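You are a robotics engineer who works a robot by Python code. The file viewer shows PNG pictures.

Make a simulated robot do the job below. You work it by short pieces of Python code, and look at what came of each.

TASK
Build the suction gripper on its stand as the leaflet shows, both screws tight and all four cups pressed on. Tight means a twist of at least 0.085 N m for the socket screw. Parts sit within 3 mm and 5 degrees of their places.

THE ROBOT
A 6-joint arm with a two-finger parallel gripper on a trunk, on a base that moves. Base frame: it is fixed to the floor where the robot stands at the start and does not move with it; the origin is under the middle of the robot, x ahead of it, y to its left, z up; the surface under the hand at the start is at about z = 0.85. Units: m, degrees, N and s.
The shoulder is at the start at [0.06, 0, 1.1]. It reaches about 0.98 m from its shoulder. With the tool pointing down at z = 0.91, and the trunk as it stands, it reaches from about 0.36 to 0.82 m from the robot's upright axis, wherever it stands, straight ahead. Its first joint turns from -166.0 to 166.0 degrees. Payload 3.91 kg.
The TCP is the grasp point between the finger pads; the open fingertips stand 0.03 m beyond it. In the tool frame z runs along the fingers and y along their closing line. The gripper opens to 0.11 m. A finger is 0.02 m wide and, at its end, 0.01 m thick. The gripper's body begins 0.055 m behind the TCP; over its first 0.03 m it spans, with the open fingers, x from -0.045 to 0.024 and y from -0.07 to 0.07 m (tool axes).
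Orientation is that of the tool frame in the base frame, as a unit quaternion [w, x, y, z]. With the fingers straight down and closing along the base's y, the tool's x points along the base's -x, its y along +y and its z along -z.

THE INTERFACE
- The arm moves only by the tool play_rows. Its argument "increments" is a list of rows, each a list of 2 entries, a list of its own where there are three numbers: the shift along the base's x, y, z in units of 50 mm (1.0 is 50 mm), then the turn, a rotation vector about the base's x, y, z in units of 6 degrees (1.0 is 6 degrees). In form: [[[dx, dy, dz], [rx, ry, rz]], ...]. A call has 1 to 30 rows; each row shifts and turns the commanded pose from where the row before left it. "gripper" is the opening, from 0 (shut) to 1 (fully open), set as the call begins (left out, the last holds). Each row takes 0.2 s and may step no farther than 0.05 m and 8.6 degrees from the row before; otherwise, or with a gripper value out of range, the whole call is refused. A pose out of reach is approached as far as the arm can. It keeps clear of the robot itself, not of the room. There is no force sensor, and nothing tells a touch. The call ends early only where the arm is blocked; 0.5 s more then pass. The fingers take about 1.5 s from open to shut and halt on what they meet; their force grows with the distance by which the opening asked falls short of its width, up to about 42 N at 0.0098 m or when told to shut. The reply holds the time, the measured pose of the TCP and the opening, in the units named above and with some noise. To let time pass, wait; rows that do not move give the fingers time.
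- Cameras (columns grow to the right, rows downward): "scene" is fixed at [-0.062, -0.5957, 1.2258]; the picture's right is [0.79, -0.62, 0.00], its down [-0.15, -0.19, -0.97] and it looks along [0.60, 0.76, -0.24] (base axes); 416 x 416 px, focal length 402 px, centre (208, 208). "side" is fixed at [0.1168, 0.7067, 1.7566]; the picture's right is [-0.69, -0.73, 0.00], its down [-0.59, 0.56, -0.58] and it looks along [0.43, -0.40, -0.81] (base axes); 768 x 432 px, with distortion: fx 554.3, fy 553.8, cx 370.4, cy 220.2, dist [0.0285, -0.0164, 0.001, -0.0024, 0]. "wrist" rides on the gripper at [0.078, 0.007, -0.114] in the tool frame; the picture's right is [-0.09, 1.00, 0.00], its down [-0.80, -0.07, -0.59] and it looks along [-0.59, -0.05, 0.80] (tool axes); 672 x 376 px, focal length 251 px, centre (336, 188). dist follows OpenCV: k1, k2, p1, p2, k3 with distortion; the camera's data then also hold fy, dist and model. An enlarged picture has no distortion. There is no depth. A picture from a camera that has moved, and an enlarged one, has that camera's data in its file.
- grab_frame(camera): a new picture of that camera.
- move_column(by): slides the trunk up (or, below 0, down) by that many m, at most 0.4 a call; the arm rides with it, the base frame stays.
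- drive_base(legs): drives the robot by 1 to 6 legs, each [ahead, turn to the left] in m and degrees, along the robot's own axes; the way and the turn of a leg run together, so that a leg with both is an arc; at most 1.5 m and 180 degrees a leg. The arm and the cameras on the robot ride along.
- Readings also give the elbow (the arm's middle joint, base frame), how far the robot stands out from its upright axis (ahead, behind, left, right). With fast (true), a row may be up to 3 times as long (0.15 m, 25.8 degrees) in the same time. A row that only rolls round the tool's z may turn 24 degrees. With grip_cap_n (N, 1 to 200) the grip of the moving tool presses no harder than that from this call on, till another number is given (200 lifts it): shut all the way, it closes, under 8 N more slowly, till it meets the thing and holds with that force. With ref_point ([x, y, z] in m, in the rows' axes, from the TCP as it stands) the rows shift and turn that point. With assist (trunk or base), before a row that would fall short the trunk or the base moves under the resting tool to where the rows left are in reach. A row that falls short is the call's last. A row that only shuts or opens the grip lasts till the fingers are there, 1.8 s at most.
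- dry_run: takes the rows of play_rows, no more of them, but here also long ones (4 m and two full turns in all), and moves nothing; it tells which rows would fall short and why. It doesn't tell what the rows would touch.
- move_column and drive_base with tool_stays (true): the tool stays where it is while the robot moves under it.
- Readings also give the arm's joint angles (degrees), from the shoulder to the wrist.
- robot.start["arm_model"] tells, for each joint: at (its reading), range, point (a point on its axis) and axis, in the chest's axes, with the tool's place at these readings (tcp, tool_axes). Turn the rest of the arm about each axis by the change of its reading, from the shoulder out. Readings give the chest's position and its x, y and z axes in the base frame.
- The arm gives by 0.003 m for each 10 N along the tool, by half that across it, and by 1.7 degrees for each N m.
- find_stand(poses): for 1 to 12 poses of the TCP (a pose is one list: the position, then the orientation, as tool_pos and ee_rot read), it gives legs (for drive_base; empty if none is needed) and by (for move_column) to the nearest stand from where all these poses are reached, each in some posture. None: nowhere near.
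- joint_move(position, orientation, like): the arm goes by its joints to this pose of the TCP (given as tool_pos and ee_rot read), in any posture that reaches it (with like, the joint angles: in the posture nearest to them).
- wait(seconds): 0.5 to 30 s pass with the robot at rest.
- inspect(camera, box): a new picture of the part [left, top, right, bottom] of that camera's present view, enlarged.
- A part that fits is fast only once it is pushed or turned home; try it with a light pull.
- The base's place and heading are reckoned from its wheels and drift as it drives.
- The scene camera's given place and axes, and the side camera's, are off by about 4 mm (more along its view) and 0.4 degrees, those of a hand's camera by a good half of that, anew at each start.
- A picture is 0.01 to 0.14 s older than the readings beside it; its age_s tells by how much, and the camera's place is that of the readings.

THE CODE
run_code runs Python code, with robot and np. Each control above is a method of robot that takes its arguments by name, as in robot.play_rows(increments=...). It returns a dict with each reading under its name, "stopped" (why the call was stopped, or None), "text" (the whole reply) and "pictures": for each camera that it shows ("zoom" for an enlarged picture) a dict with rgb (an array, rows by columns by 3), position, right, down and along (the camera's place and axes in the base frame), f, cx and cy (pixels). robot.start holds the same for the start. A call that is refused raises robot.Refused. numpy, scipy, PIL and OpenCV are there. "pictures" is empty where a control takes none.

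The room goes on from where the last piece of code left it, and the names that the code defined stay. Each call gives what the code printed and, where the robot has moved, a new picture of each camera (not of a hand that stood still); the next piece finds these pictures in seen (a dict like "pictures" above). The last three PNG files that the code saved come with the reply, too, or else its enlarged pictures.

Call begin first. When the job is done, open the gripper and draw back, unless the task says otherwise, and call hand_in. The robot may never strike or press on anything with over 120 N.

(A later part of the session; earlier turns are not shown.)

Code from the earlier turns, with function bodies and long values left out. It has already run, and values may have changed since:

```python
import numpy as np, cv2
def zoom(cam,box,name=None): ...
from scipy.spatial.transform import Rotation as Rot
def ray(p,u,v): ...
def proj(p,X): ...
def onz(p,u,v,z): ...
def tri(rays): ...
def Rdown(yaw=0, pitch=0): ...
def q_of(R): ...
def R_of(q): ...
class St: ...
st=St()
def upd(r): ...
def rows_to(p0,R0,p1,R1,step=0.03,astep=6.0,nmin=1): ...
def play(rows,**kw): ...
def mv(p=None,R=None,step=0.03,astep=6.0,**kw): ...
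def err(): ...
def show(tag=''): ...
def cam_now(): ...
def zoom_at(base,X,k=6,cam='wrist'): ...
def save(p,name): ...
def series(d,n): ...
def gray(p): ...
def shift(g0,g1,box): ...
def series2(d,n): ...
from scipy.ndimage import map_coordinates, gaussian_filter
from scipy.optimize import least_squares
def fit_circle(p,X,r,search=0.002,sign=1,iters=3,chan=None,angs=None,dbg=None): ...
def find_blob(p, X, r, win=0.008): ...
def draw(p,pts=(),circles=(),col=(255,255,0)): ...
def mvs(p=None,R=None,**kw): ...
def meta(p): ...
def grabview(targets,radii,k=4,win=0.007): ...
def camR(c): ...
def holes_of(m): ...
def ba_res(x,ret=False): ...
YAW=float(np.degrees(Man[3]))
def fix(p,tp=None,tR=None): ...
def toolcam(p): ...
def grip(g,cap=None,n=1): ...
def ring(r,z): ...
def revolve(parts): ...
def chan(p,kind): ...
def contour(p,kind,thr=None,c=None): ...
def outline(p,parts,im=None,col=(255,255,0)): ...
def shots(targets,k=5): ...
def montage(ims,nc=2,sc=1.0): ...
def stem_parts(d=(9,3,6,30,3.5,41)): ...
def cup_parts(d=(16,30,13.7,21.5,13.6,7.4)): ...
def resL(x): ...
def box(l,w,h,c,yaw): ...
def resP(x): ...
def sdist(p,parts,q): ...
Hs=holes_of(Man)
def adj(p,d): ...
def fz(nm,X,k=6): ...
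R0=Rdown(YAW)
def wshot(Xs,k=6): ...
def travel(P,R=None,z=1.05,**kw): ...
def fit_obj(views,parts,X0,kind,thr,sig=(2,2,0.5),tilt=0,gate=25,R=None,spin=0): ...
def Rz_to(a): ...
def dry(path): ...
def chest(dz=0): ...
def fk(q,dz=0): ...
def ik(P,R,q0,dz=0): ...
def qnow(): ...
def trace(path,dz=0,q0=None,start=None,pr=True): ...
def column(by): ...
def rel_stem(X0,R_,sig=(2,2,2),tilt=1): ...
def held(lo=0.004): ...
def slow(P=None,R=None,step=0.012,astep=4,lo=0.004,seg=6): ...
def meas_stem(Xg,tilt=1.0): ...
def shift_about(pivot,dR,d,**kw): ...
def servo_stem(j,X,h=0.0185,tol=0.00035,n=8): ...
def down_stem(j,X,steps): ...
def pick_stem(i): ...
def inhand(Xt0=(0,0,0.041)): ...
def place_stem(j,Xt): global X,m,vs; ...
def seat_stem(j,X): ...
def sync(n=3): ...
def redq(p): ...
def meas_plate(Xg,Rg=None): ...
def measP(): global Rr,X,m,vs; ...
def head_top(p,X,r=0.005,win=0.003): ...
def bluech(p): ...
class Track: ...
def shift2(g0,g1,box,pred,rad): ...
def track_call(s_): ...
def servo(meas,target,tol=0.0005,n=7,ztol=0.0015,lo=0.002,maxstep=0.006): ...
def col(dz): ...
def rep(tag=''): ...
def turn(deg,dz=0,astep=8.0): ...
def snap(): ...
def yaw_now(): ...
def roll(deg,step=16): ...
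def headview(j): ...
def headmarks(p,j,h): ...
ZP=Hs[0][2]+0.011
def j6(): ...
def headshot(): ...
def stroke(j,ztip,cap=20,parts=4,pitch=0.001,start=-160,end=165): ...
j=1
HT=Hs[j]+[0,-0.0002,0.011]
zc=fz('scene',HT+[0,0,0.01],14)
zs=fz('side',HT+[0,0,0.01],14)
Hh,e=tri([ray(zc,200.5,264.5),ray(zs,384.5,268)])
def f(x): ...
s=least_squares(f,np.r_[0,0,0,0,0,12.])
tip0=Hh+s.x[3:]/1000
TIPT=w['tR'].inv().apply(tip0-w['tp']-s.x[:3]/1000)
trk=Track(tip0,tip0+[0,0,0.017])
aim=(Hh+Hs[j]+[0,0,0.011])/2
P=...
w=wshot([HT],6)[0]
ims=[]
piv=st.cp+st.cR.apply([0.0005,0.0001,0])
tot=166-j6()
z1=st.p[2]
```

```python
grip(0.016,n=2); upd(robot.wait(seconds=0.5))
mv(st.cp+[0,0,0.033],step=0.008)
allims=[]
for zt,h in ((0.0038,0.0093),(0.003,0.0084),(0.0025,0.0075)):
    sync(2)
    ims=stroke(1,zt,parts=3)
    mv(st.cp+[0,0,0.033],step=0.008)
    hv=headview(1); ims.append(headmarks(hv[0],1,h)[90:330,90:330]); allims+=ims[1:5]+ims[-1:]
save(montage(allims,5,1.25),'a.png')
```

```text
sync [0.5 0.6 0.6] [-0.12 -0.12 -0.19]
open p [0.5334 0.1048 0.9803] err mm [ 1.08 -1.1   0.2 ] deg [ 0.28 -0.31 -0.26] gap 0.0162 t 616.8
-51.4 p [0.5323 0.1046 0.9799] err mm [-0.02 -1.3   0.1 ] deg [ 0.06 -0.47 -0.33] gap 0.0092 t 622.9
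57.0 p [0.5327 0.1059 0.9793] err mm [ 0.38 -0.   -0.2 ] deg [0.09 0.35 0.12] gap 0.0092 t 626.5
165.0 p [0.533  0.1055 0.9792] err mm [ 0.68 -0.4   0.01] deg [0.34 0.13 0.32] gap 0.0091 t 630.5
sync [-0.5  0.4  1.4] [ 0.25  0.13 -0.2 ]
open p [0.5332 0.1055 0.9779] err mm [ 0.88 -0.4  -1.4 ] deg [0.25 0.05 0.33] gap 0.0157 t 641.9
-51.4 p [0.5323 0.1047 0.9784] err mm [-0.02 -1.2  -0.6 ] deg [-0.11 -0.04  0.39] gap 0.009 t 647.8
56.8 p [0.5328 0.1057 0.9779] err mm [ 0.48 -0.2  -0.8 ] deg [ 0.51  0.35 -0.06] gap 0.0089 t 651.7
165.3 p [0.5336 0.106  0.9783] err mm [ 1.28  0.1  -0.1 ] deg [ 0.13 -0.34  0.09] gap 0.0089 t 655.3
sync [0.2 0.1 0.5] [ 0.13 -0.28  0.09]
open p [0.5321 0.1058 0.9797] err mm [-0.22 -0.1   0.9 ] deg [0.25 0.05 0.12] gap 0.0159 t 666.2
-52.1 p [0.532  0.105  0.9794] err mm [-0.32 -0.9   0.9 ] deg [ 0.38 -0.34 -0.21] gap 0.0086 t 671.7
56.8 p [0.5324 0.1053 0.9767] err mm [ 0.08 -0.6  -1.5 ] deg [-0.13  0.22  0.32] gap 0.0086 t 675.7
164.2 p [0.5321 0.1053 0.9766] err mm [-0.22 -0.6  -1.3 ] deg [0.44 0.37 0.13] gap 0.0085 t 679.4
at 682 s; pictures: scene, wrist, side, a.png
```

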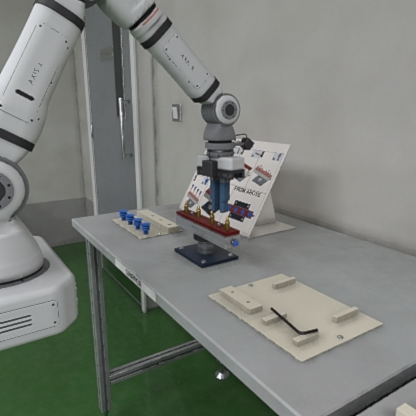

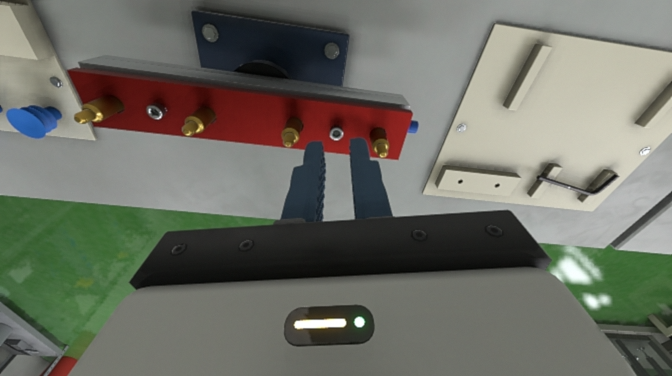

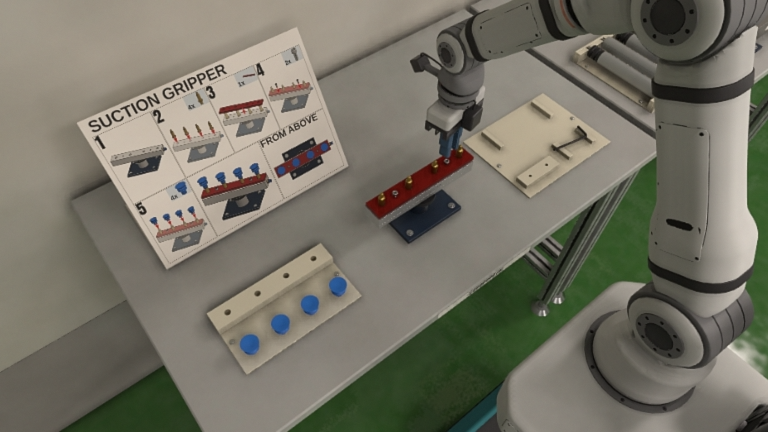

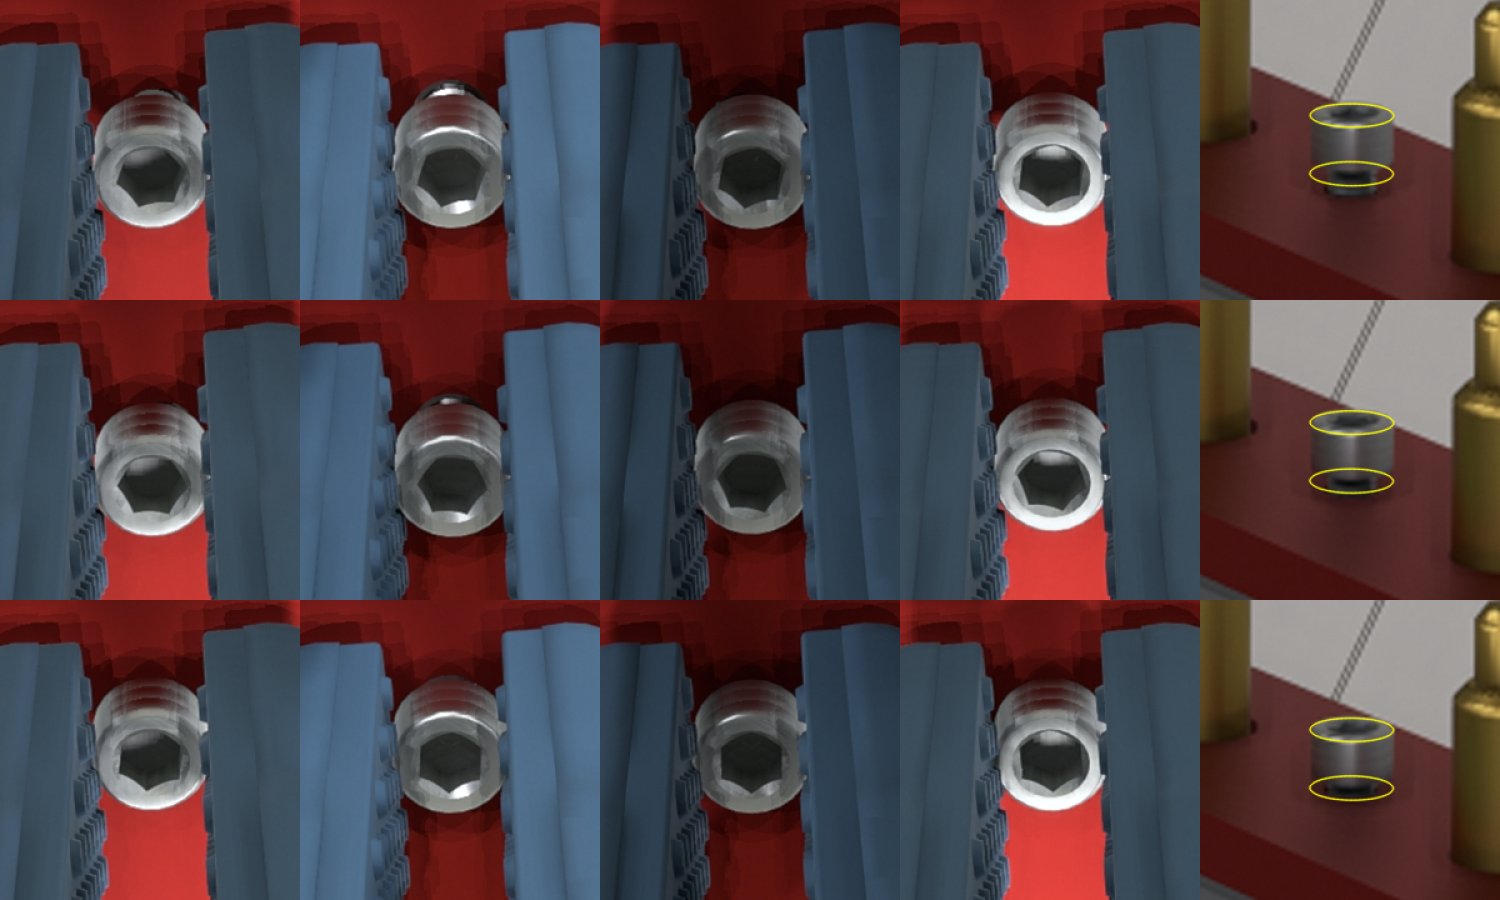

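```python
sync(2)
ims=stroke(1,0.002,parts=8)
mv(st.cp+[0,0,0.033],step=0.008)
hv=headview(1); ims.append(hv[0]['rgb'][90:330,90:330])
save(montage(ims,4,1.4),'a.png')
```

```text
sync [ 0.5 -0.5  1.1] [-0.38  0.29 -0.01]
open p [0.5324 0.1042 0.9776] err mm [ 0.08 -1.7  -0.7 ] deg [ 0.19 -0.17 -0.07] gap 0.0156 t 690.1
-119.8 p [0.5326 0.1044 0.9778] err mm [ 0.28 -1.5  -0.39] deg [-0.   -0.   -0.07] gap 0.0092 t 694.4
-79.3 p [0.5312 0.1037 0.9783] err mm [-1.12 -2.2   0.23] deg [-0.09 -0.07  0.2 ] gap 0.0091 t 696.4
-37.4 p [0.5313 0.1052 0.9783] err mm [-1.02 -0.7   0.34] deg [-0.34  0.39 -0.18] gap 0.0091 t 698.4
2.6 p [0.5313 0.1054 0.9783] err mm [-1.02 -0.5   0.45] deg [ 0.03  0.34 -0.11] gap 0.009 t 700.4
43.3 p [0.5315 0.1057 0.9784] err mm [-0.82 -0.2   0.67] deg [ 0.15  0.31 -0.2 ] gap 0.009 t 702.4
83.5 p [0.5318 0.1056 0.9784] err mm [-0.52 -0.3   0.78] deg [ 0.41  0.07 -0.15] gap 0.0089 t 704.4
124.0 p [0.533  0.1058 0.9788] err mm [ 0.68 -0.1   1.29] deg [ 0.41 -0.08 -0.01] gap 0.0086 t 706.4
164.9 p [0.533  0.1055 0.9789] err mm [ 0.68 -0.4   1.51] deg [ 0.34  0.02 -0.06] gap 0.0085 t 708.5
at 711 s; pictures: scene, wrist, side, a.png
```

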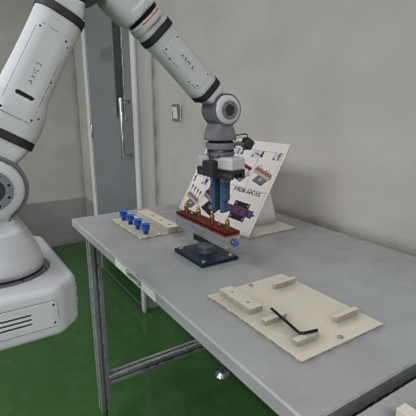

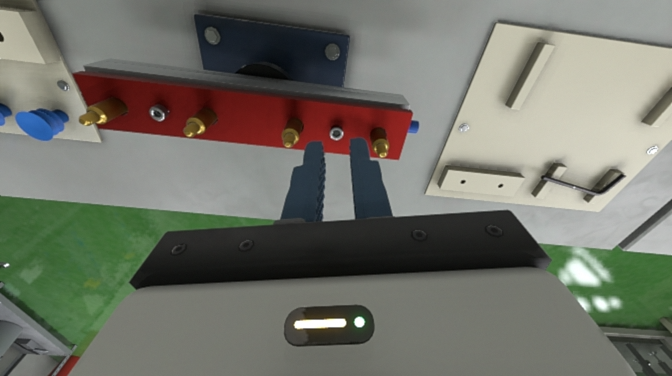

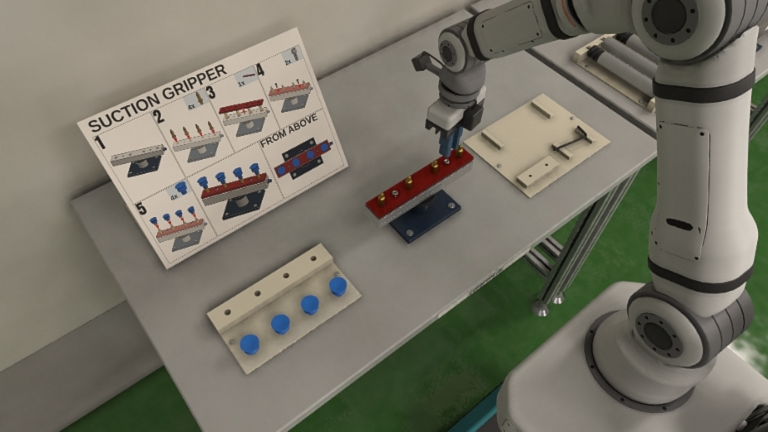

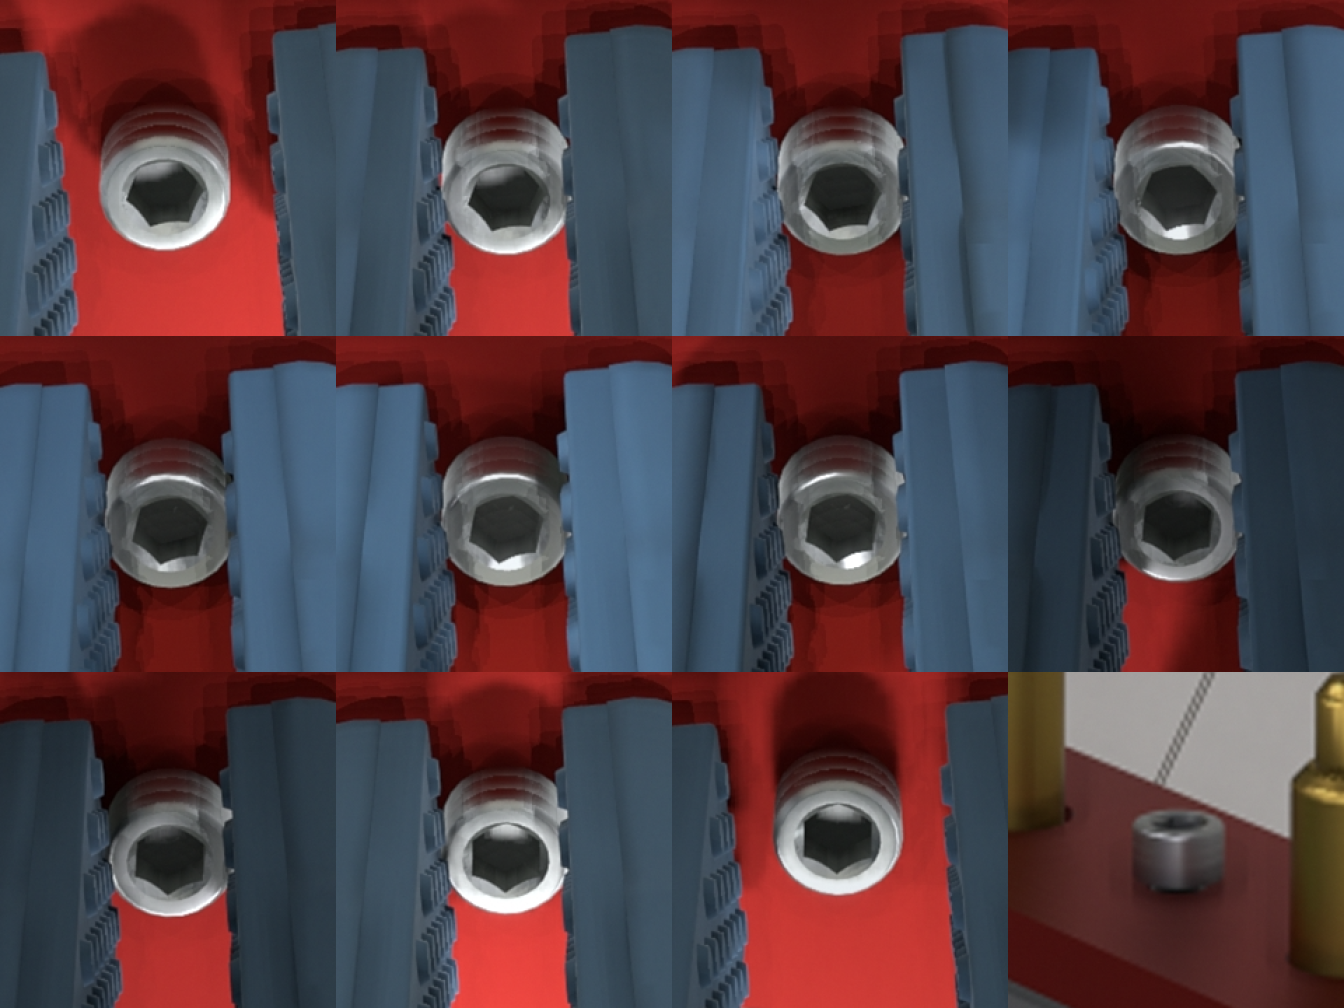

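```python
sync(2)
ims=stroke(1,0.002,parts=8,pitch=0)
mv(st.cp+[0,0,0.033],step=0.008)
hv=headview(1); ims.append(hv[0]['rgb'][90:330,90:330])
save(montage(ims,4,1.4),'a.png')
```

```text
sync [-0.8 -0.7  0.9] [ 0.29  0.02 -0.04]
open p [0.5323 0.1055 0.9786] err mm [-0.02 -0.4   0.3 ] deg [0.36 0.02 0.03] gap 0.0155 t 720.5
-118.8 p [0.5324 0.1053 0.9772] err mm [ 0.08 -0.6  -1.1 ] deg [-0.16 -0.03  0.15] gap 0.0089 t 724.8
-78.1 p [0.5327 0.1054 0.9772] err mm [ 0.38 -0.5  -1.1 ] deg [-0.22  0.12 -0.01] gap 0.0089 t 726.8
-37.7 p [0.5331 0.1055 0.977 ] err mm [ 0.78 -0.4  -1.3 ] deg [ 0.03  0.36 -0.1 ] gap 0.0089 t 728.8
2.7 p [0.533  0.1053 0.977 ] err mm [ 0.68 -0.6  -1.3 ] deg [0.   0.   0.51] gap 0.0089 t 731.2
44.1 p [0.5329 0.1051 0.977 ] err mm [ 0.58 -0.8  -1.3 ] deg [-0.36  0.05 -0.13] gap 0.0089 t 733.4
83.9 p [0.5326 0.105  0.9771] err mm [ 0.28 -0.9  -1.2 ] deg [-0.09 -0.24  0.16] gap 0.0089 t 735.4
124.9 p [0.5316 0.1054 0.9769] err mm [-0.72 -0.5  -1.4 ] deg [-0.41  0.07  0.26] gap 0.0088 t 737.4
165.2 p [0.5318 0.1056 0.9769] err mm [-0.52 -0.3  -1.4 ] deg [-0.25  0.33  0.37] gap 0.0088 t 739.4
at 743 s; pictures: scene, wrist, side, a.png
```

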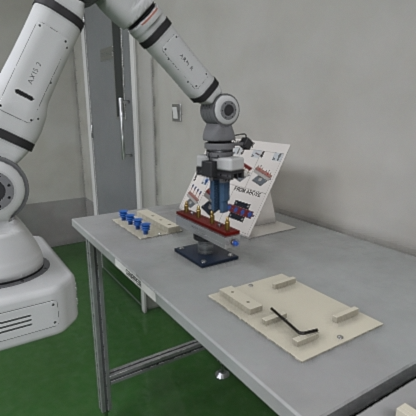

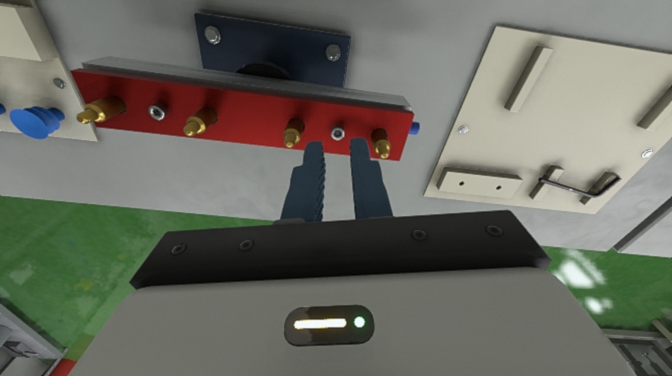

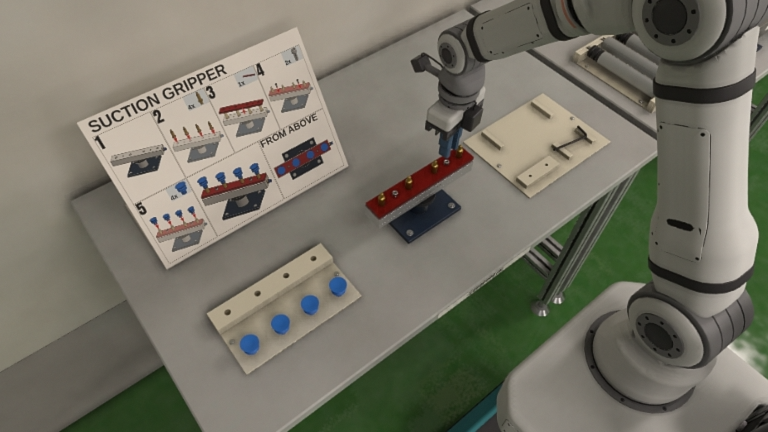

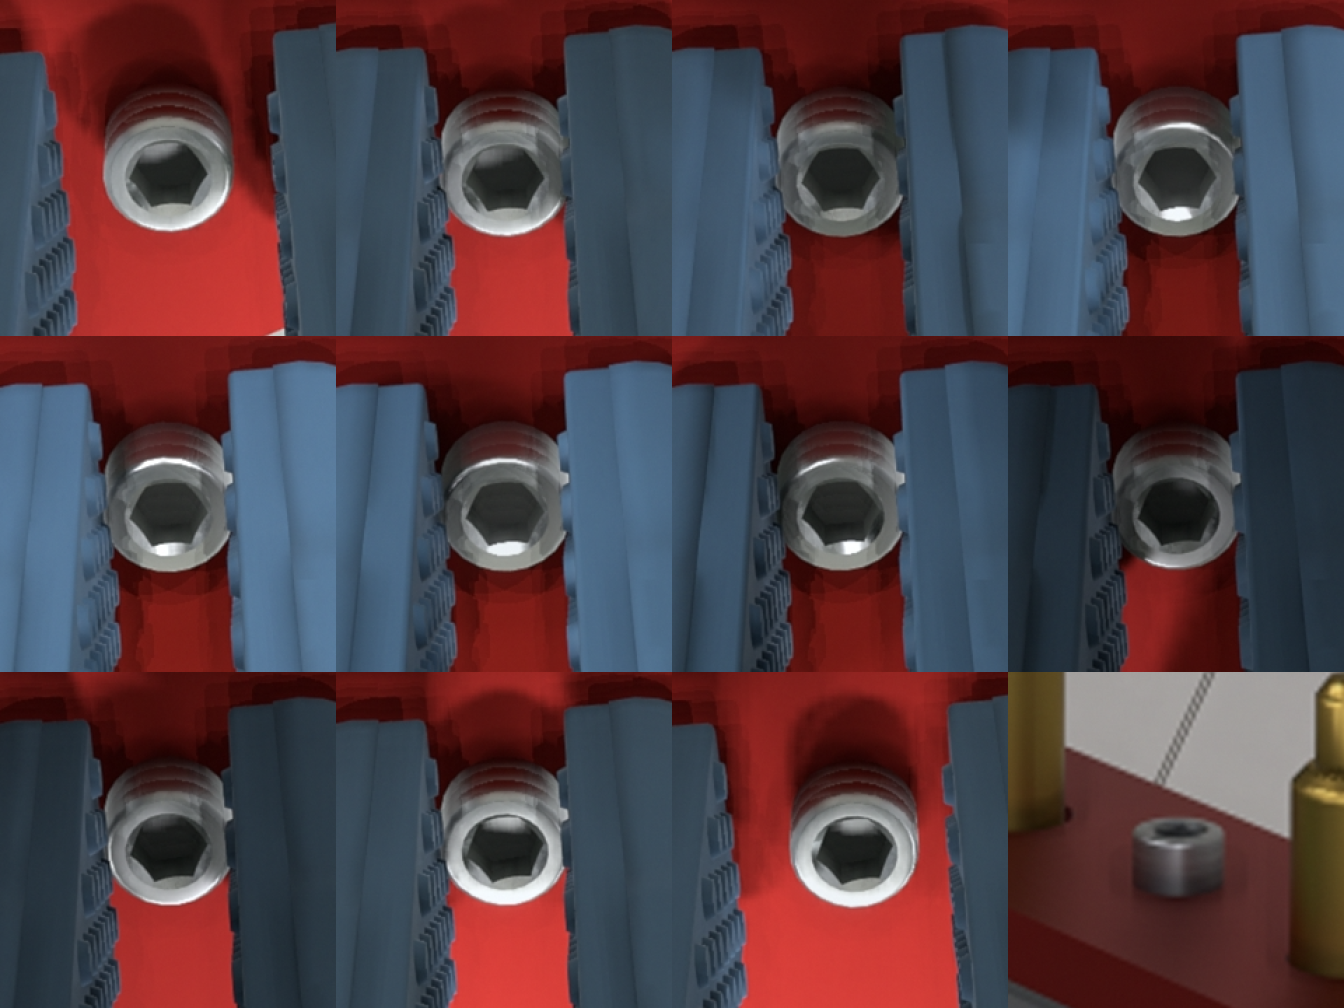

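```python
def hexfit(p,C,Rf=None,af=0.0053,rng=0.0016):
    """p: camera in some frame, C: guess of the hexagon's centre, Rf: frame whose xy is the hexagon's plane. Angle of a flat's normal, mod 60"""
    Rf=Rot.identity() if Rf is None else Rf
    g=np.log(gaussian_filter(gray(p),0.8)+15)
    n=161; a=np.linspace(-0.008,0.008,n); xx,yy=np.meshgrid(a,a,indexing='ij')
    uv=proj(p,C+Rf.apply(np.stack([xx,yy,0*xx],-1).reshape(-1,3)))
    I=map_coordinates(g,[uv[:,1]-.5,uv[:,0]-.5],order=1,mode='nearest').reshape(n,n)
    gx,gy=np.gradient(I); gm=np.hypot(gx,gy); sc=1/np.maximum(gm,0.04); gx*=sc; gy*=sc
    t=np.linspace(-1,1,11)*af*0.24
    def score(cx,cy,th,af_):
        an=np.radians(th+60*np.arange(6)); nx,ny=np.cos(an)[:,None],np.sin(an)[:,None]
        X=np.asarray(cx)[...,None,None]+nx*af_/2-ny*t; Y=np.asarray(cy)[...,None,None]+ny*af_/2+nx*t
        ij=[(X+0.008)/1e-4,(Y+0.008)/1e-4]
        d=map_coordinates(gx,ij,order=1)*nx+map_coordinates(gy,ij,order=1)*ny
        return (np.maximum(d,0)**4).mean((-1,-2))
    c=np.arange(-rng,rng+1e-9,0.0001); cx,cy=np.meshgrid(c,c,indexing='ij'); best=(0,)
    for th in range(0,60,2):
        S_=score(cx,cy,th,af); k=np.unravel_index(S_.argmax(),S_.shape)
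        if S_[k]>best[0]: best=(S_[k],cx[k],cy[k],th)
    from scipy.optimize import minimize
    r=minimize(lambda x:-score(x[0]/1000,x[1]/1000,x[2]*10,af),[best[1]*1000,best[2]*1000,best[3]/10],method='Nelder-Mead',options=dict(initial_simplex=np.array([best[1]*1000,best[2]*1000,best[3]/10])+np.vstack([np.zeros(3),np.eye(3)*0.1]),xatol=0.005,fatol=1e-4))
    return (r.x[2]*10)%60,C+Rf.apply([r.x[0]/1000,r.x[1]/1000,0]),-r.fun
def hexdraw(p,th,C,Rf=None,af=0.0053):
    Rf=Rot.identity() if Rf is None else Rf
    an=np.radians(th+30+60*np.arange(6)); return draw(p,C+Rf.apply(np.stack([np.cos(an),np.sin(an),0*an],1)*af/np.sqrt(3)))
def hexshot():
    p=toolcam(zoom_at(st.tb,[0,0,0.026],6)); th,C,sc=hexfit(p,np.array([0,0,0.0265]))
    return th,sc,hexdraw(p,th,C)[60:300,216:456].copy()
def snug(j,cap,start=-160,step=20,nmax=16,ztip=0.002,stop=2):
    roll(j6()-start)
    mv([Hs[j][0],Hs[j][1],ZP+ztip+0.03],Rdown(yaw_now()),step=0.006); upd(robot.wait(seconds=0.5))
    grip(0,cap=cap,n=2); upd(robot.wait(seconds=0.6)); held()
    th0,sc,im=hexshot(); ims=[im]; slips=0; print('start',round(th0,1),round(sc,2),'gap',st.gap)
    for k in range(nmax):
        turn(-step,astep=5); upd(robot.wait(seconds=0.5)); th,sc,im=hexshot(); ims.append(im)
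        sl=-((th-th0+30)%60-30); th0=th; print(' j6',j6(),'hex',round(th,1),'slip',round(sl,1),round(sc,2),'gap',st.gap,err()[1].round(2))
        slips=slips+1 if abs(sl)>0.7*step else 0
        if slips>=stop: break
    grip(0.016,n=2); upd(robot.wait(seconds=0.5))
    mv(st.cp+[0,0,0.033],step=0.008)
    return ims
sync(2)
ims=snug(1,20)
hv=headview(1); ims.append(hv[0]['rgb'][90:330,90:330])
save(montage(ims,6,1.0),'a.png')
```

```text
sync [0.2 0.8 0.2] [-0.11 -0.29  0.43]
start 20.1 0.82 gap 0.0086
 j6 -140.6 hex 23.2 slip -3.0 0.91 gap 0.0081 [ 0.3   0.11 -0.19]
 j6 -120.6 hex 23.2 slip -0.0 0.9 gap 0.008 [ 0.26  0.38 -0.07]
 j6 -99.8 hex 23.4 slip -0.2 0.82 gap 0.0076 [-0.08  0.08 -0.29]
 j6 -80.4 hex 24.5 slip -1.0 0.83 gap 0.0075 [0.19 0.13 0.02]
 j6 -60.1 hex 24.7 slip -0.3 0.85 gap 0.0079 [ 0.    0.   -0.08]
 j6 -40.4 hex 13.1 slip 11.6 0.9 gap 0.0084 [ 0.14 -0.08  0.06]
 j6 -20.0 hex 54.2 slip 18.8 0.91 gap 0.0084 [ 0.11  0.01 -0.24]
 j6 0.0 hex 34.0 slip 20.3 0.86 gap 0.0079 [-0.01 -0.11 -0.21]
at 769 s; pictures: scene, wrist, side, a.png
```

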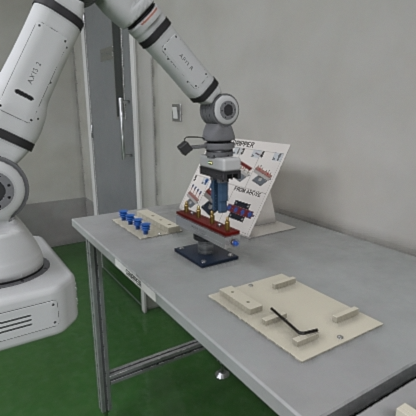

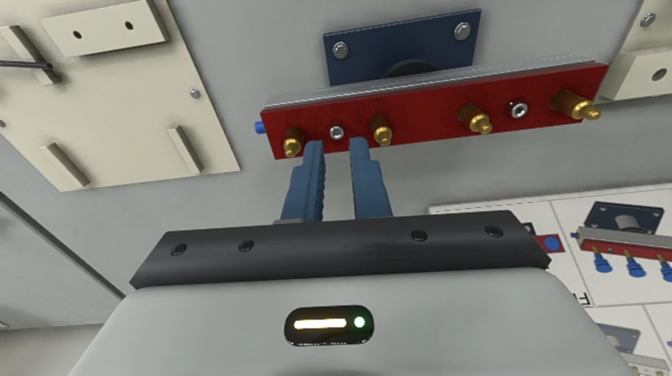

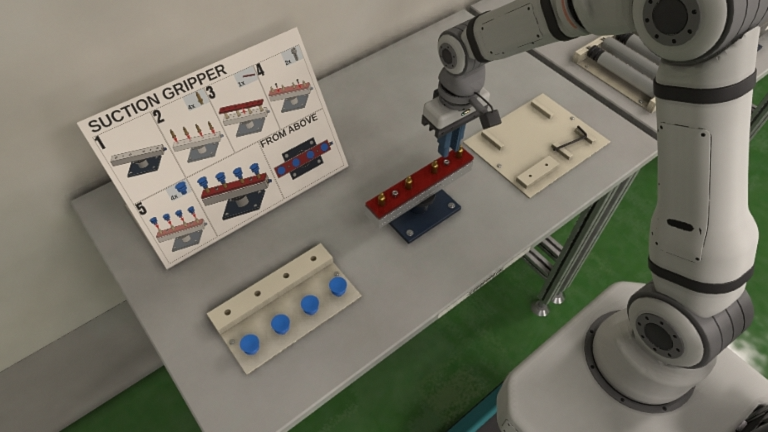

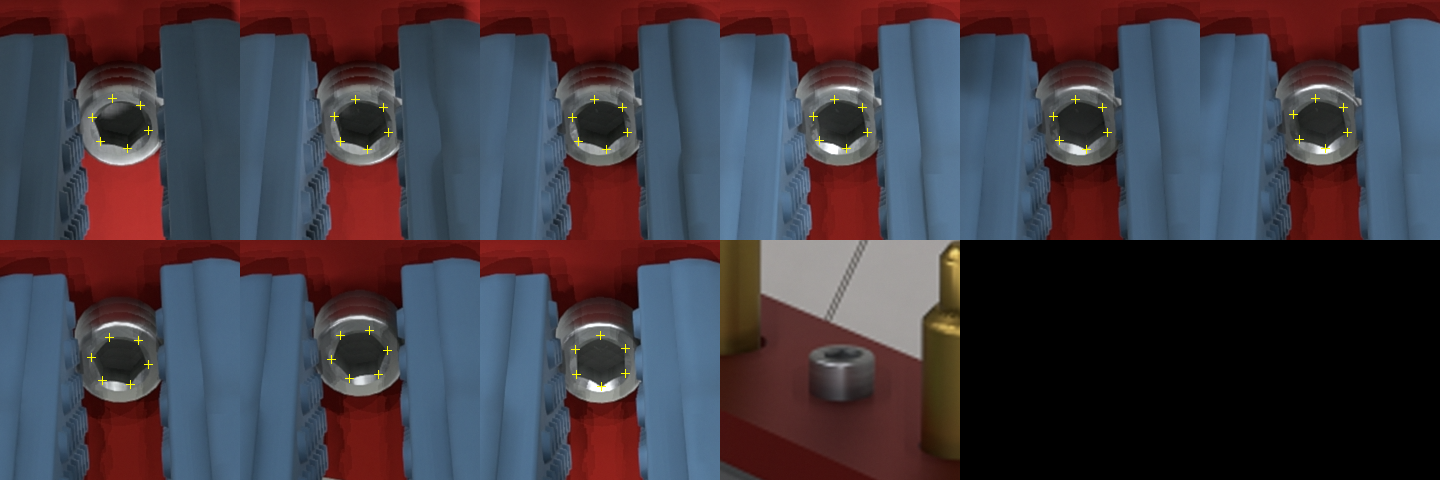

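```python
mv([Hs[4][0],Hs[4][1],1.015]); sync(2)
ims=stroke(4,0.0025,parts=3,pitch=0.0005)
mv(st.cp+[0,0,0.033],step=0.008); sync(2)
ims=snug(4,20,step=25,nmax=13,stop=1)
hv=headview(4); ims.append(hv[0]['rgb'][90:330,90:330])
save(montage(ims,6,1.0),'a.png')
```

```text
sync [ 0.1  1.2 -0.6] [-0.28 -0.48 -0.32]
open p [0.5457 0.2313 0.9796] err mm [-0.26 -1.87  0.8 ] deg [-0.35 -0.08  0.1 ] gap 0.0156 t 776.7
-52.1 p [0.5448 0.2326 0.9787] err mm [-1.16 -0.57  0.05] deg [ 0.04  0.16 -0.  ] gap 0.009 t 782.2
55.8 p [0.5449 0.2329 0.9785] err mm [-1.06 -0.27  0.  ] deg [ 0.6   0.48 -0.19] gap 0.0089 t 785.8
165.0 p [0.5461 0.2325 0.9791] err mm [ 0.14 -0.67  0.75] deg [0.11 0.02 0.06] gap 0.0084 t 789.4
sync [-0.7 -0.5  1.3] [-0.21 -0.38 -0.08]
start 5.7 0.86 gap 0.009
 j6 -135.5 hex 8.8 slip -3.1 0.93 gap 0.009 [ 0.14 -0.29  0.16]
 j6 -110.3 hex 8.5 slip 0.2 0.94 gap 0.0089 [ 0.07 -0.32  0.1 ]
 j6 -85.2 hex 8.4 slip 0.1 0.91 gap 0.0089 [-0.08 -0.24  0.06]
 j6 -60.0 hex 10.0 slip -1.5 0.93 gap 0.009 [-0.09  0.35  0.03]
 j6 -35.3 hex 11.6 slip -1.6 0.92 gap 0.009 [0.03 0.26 0.17]
 j6 -10.1 hex 13.5 slip -1.9 0.92 gap 0.0089 [ 0.02 -0.11 -0.01]
 j6 14.8 hex 14.0 slip -0.6 0.93 gap 0.0089 [0.   0.   0.06]
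 j6 40.2 hex 15.8 slip -1.8 0.94 gap 0.0089 [-0.31  0.57 -0.02]
 j6 64.9 hex 18.6 slip -2.7 0.93 gap 0.0087 [-0.09  0.31  0.13]
 j6 89.8 hex 18.6 slip -0.1 0.92 gap 0.0087 [-0.04  0.65 -0.07]
 j6 114.9 hex 18.8 slip -0.1 0.92 gap 0.0087 [-0.07  0.09  0.05]
 j6 138.9 hex 19.7 slip -0.9 0.91 gap 0.0087 [0.47 0.08 0.21]
 j6 164.6 hex 22.6 slip -2.9 0.85 gap 0.0082 [0.2  0.16 0.  ]
at 829 s; pictures: scene, wrist, side, a.png
```

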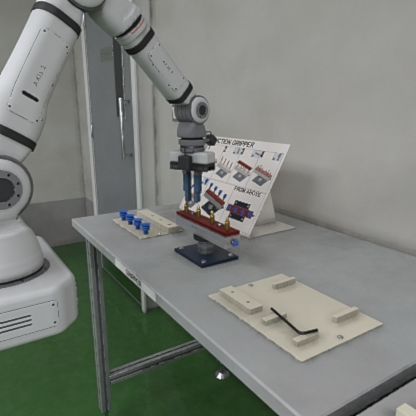

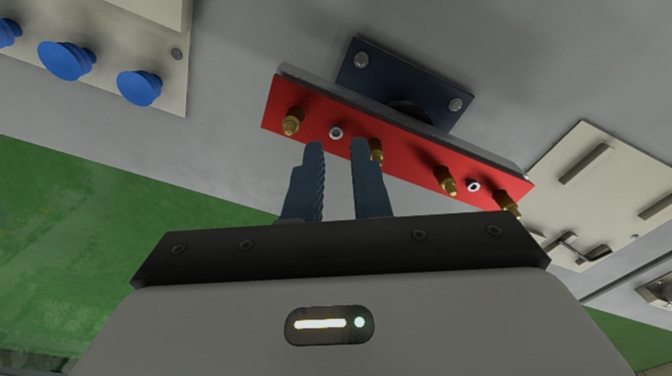

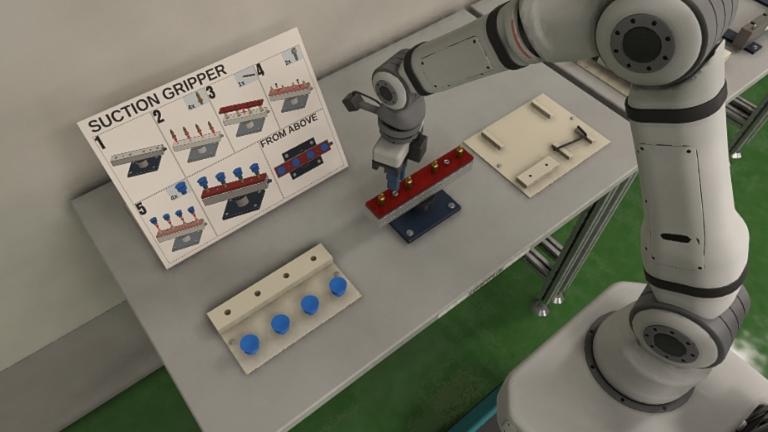

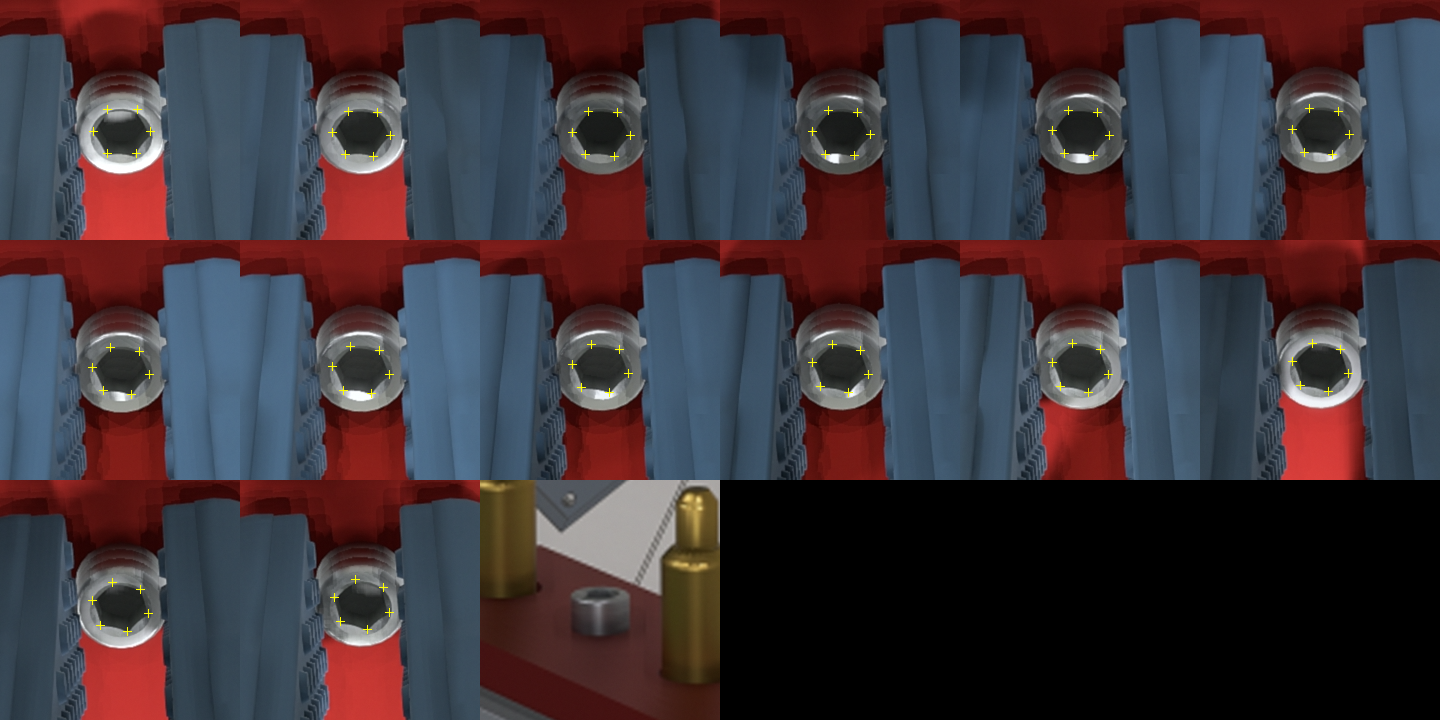

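```python
sync(2)
ims=snug(4,20,step=20,nmax=16,stop=2)
def hexworld(j):
    """socket angle in the base frame, seen from above with the hand clear"""
    upd(robot.wait(seconds=0.5))
    w=wshot([Hs[j]+[0,0,0.016]],6)[0]; th,C,sc=hexfit(w,Hs[j]+[0,0,0.016],rng=0.002)
    u,v=proj(w,C).astype(int)
    return th,sc,hexdraw(w,th,C)[max(v-100,0):v+100,u-100:u+100]
for j in (4,1):
    mv(Hs[j]+[0.035,0,0.075],R0,astep=8)
    th,sc,im=hexworld(j); print(j,th,sc); ims.append(im)
save(montage(ims,6,1.0),'a.png')
```

```text
sync [ 0.3 -0.4 -0.8] [0.15 0.09 0.08]
start 46.6 0.85 gap 0.0085
 j6 -140.3 hex 30.7 slip 15.9 0.83 gap 0.0077 [0.03 0.11 0.29]
 j6 -119.7 hex 29.9 slip 0.8 0.93 gap 0.0077 [-0.15 -0.05  0.11]
 j6 -99.9 hex 28.7 slip 1.2 0.91 gap 0.0077 [-0.02  0.16  0.18]
 j6 -79.6 hex 28.0 slip 0.7 0.89 gap 0.008 [-0.16  0.01  0.19]
 j6 -59.6 hex 27.7 slip 0.4 0.92 gap 0.008 [-0.22  0.13 -0.07]
 j6 -39.8 hex 24.7 slip 2.9 0.9 gap 0.008 [-0.11 -0.04  0.28]
 j6 -19.5 hex 15.4 slip 9.3 0.92 gap 0.0085 [-0.2  -0.16  0.11]
 j6 0.2 hex 53.0 slip 22.4 0.9 gap 0.0084 [0.1  0.24 0.07]
 j6 20.4 hex 35.6 slip 17.4 0.91 gap 0.008 [-0.2   0.25 -0.02]
4 10.924639429105502 0.9522218833950798
1 16.87366227747998 0.9697796096448904
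at 860 s; pictures: scene, wrist, side, a.png
```

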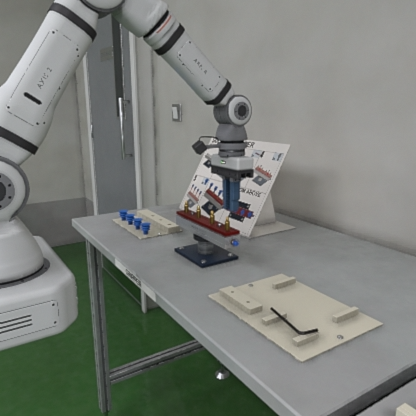

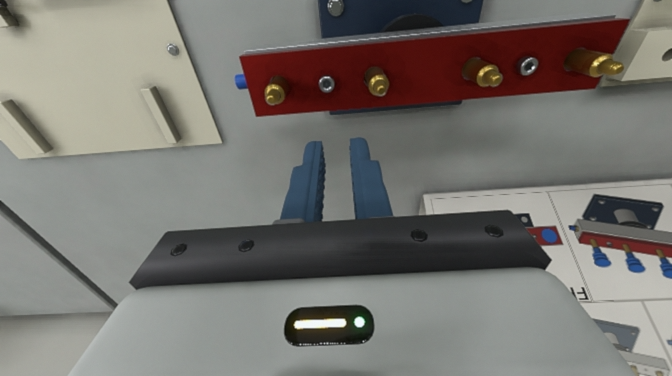

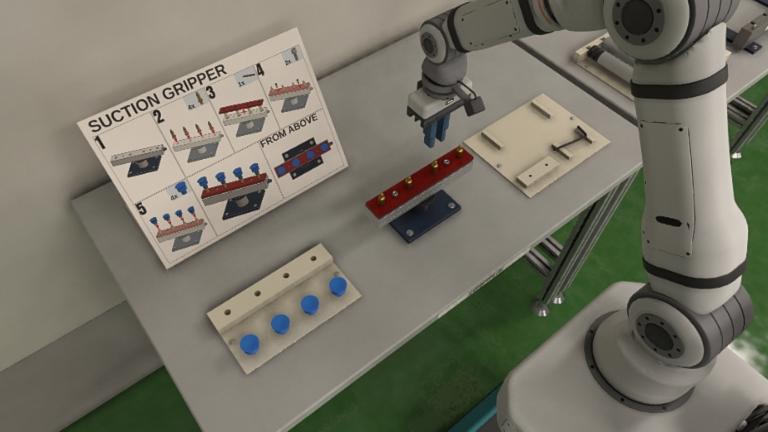

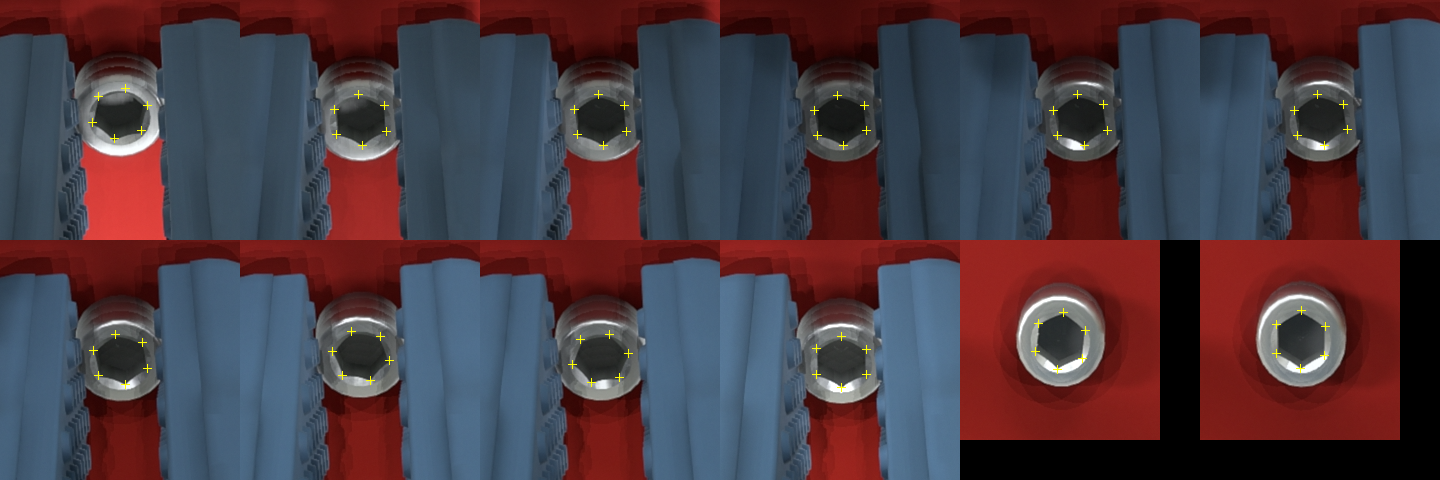

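```python
def featshots(pts):
    b=fix(cam_now()); return b,[zoom_at(b,X,5) for X in pts]
def spring(b,ref,pts):
    """turn about the vertical and shift of the camera since the reference pictures"""
    obs=[]
    for p0,X in zip(ref,pts):
        p1=zoom_at(b,X,5); assert abs(p1['cx']-p0['cx'])<1e-6
        q={**p0,**{k_:b[k_] for k_ in('position','right','down','along')}}; uv=proj(q,X); u,v=uv.round().astype(int)
        u=int(np.clip(u,100,572)); v=int(np.clip(v,95,281))
        sh,mx=shift2(chan(p0,'red')[0],chan(p1,'red')[0],(u-60,v-55,u+60,v+55),(0,0),35); obs.append((q,X,uv+sh,mx))
    def f(d): return np.concatenate([(proj(adj(q,d),X)-uv)/0.2 for q,X,uv,_ in obs]+[d[:3]/1.0,d[3:5]/0.1])
    s=least_squares(f,np.zeros(6)); return s.x,[round(float(o[3]),2) for o in obs],np.abs(s.fun).max().round(1)
PTS=[Hs[k_]+[0,0,0.02] for k_ in (0,2,3,5)]
def twist_test(j,cap,deg,ztip=0.0018):
    mv([Hs[j][0],Hs[j][1],ZP+ztip+0.03],Rdown(yaw_now()),step=0.006); upd(robot.wait(seconds=0.5))
    grip(0,cap=cap,n=2); upd(robot.wait(seconds=0.6)); held()
    th0=hexshot()[0]
    if deg: turn(-deg,astep=3)
    a0=j6(); b,ref=featshots(PTS); th1=hexshot()[0]; g=st.gap
    grip(0.016,n=2); upd(robot.wait(seconds=0.5))
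    d,sc,res=spring(b,ref,PTS)
    print('cap',cap,'turn',deg,'slip',round(-((th1-th0+30)%60-30),1),'gap',g,'spring-back deg',d[3:].round(3),'mm',d[:3].round(2),'=> N m',round(-d[5]/1.7,3),'j6',a0,j6(),sc,res)
mv(Hs[1]+[0,0,0.075],Rdown(YAW+12)); sync(2)
twist_test(1,20,0)
twist_test(1,20,12)
twist_test(1,200,12)
twist_test(1,200,0)
```

```text
sync [ 0.3 -0.4  0.1] [-0.03  0.17  0.01]
cap 20 turn 0 slip 0.0 gap 0.0086 spring-back deg [-0.018  0.02   0.007] mm [-0.6   0.62 -0.15] => N m -0.004 j6 -14.9 -14.8 [0.98, 0.34, 1.0, 1.0] 4.7
cap 20 turn 12 slip 12.4 gap 0.008 spring-back deg [-1.071  0.048  0.431] mm [1.19 1.41 3.28] => N m -0.253 j6 -3.0 -3.0 [0.73, 0.8, 1.0, 0.99] 51.0
cap 200 turn 12 slip 5.3 gap 0.0073 spring-back deg [-0.134  0.028 -0.175] mm [-0.43  1.18 -0.04] => N m 0.103 j6 9.2 9.3 [0.77, 0.98, 1.0, 1.0] 2.5
cap 200 turn 0 slip -0.0 gap 0.0075 spring-back deg [-0.049  0.003  0.028] mm [ 0.19  0.06 -0.16] => N m -0.016 j6 9.3 9.3 [0.89, 0.98, 1.0, 1.0] 3.3
at 881 s; pictures: scene, wrist, side, 1759_zoom.png, 1760_zoom.png, 1761_zoom.png
```

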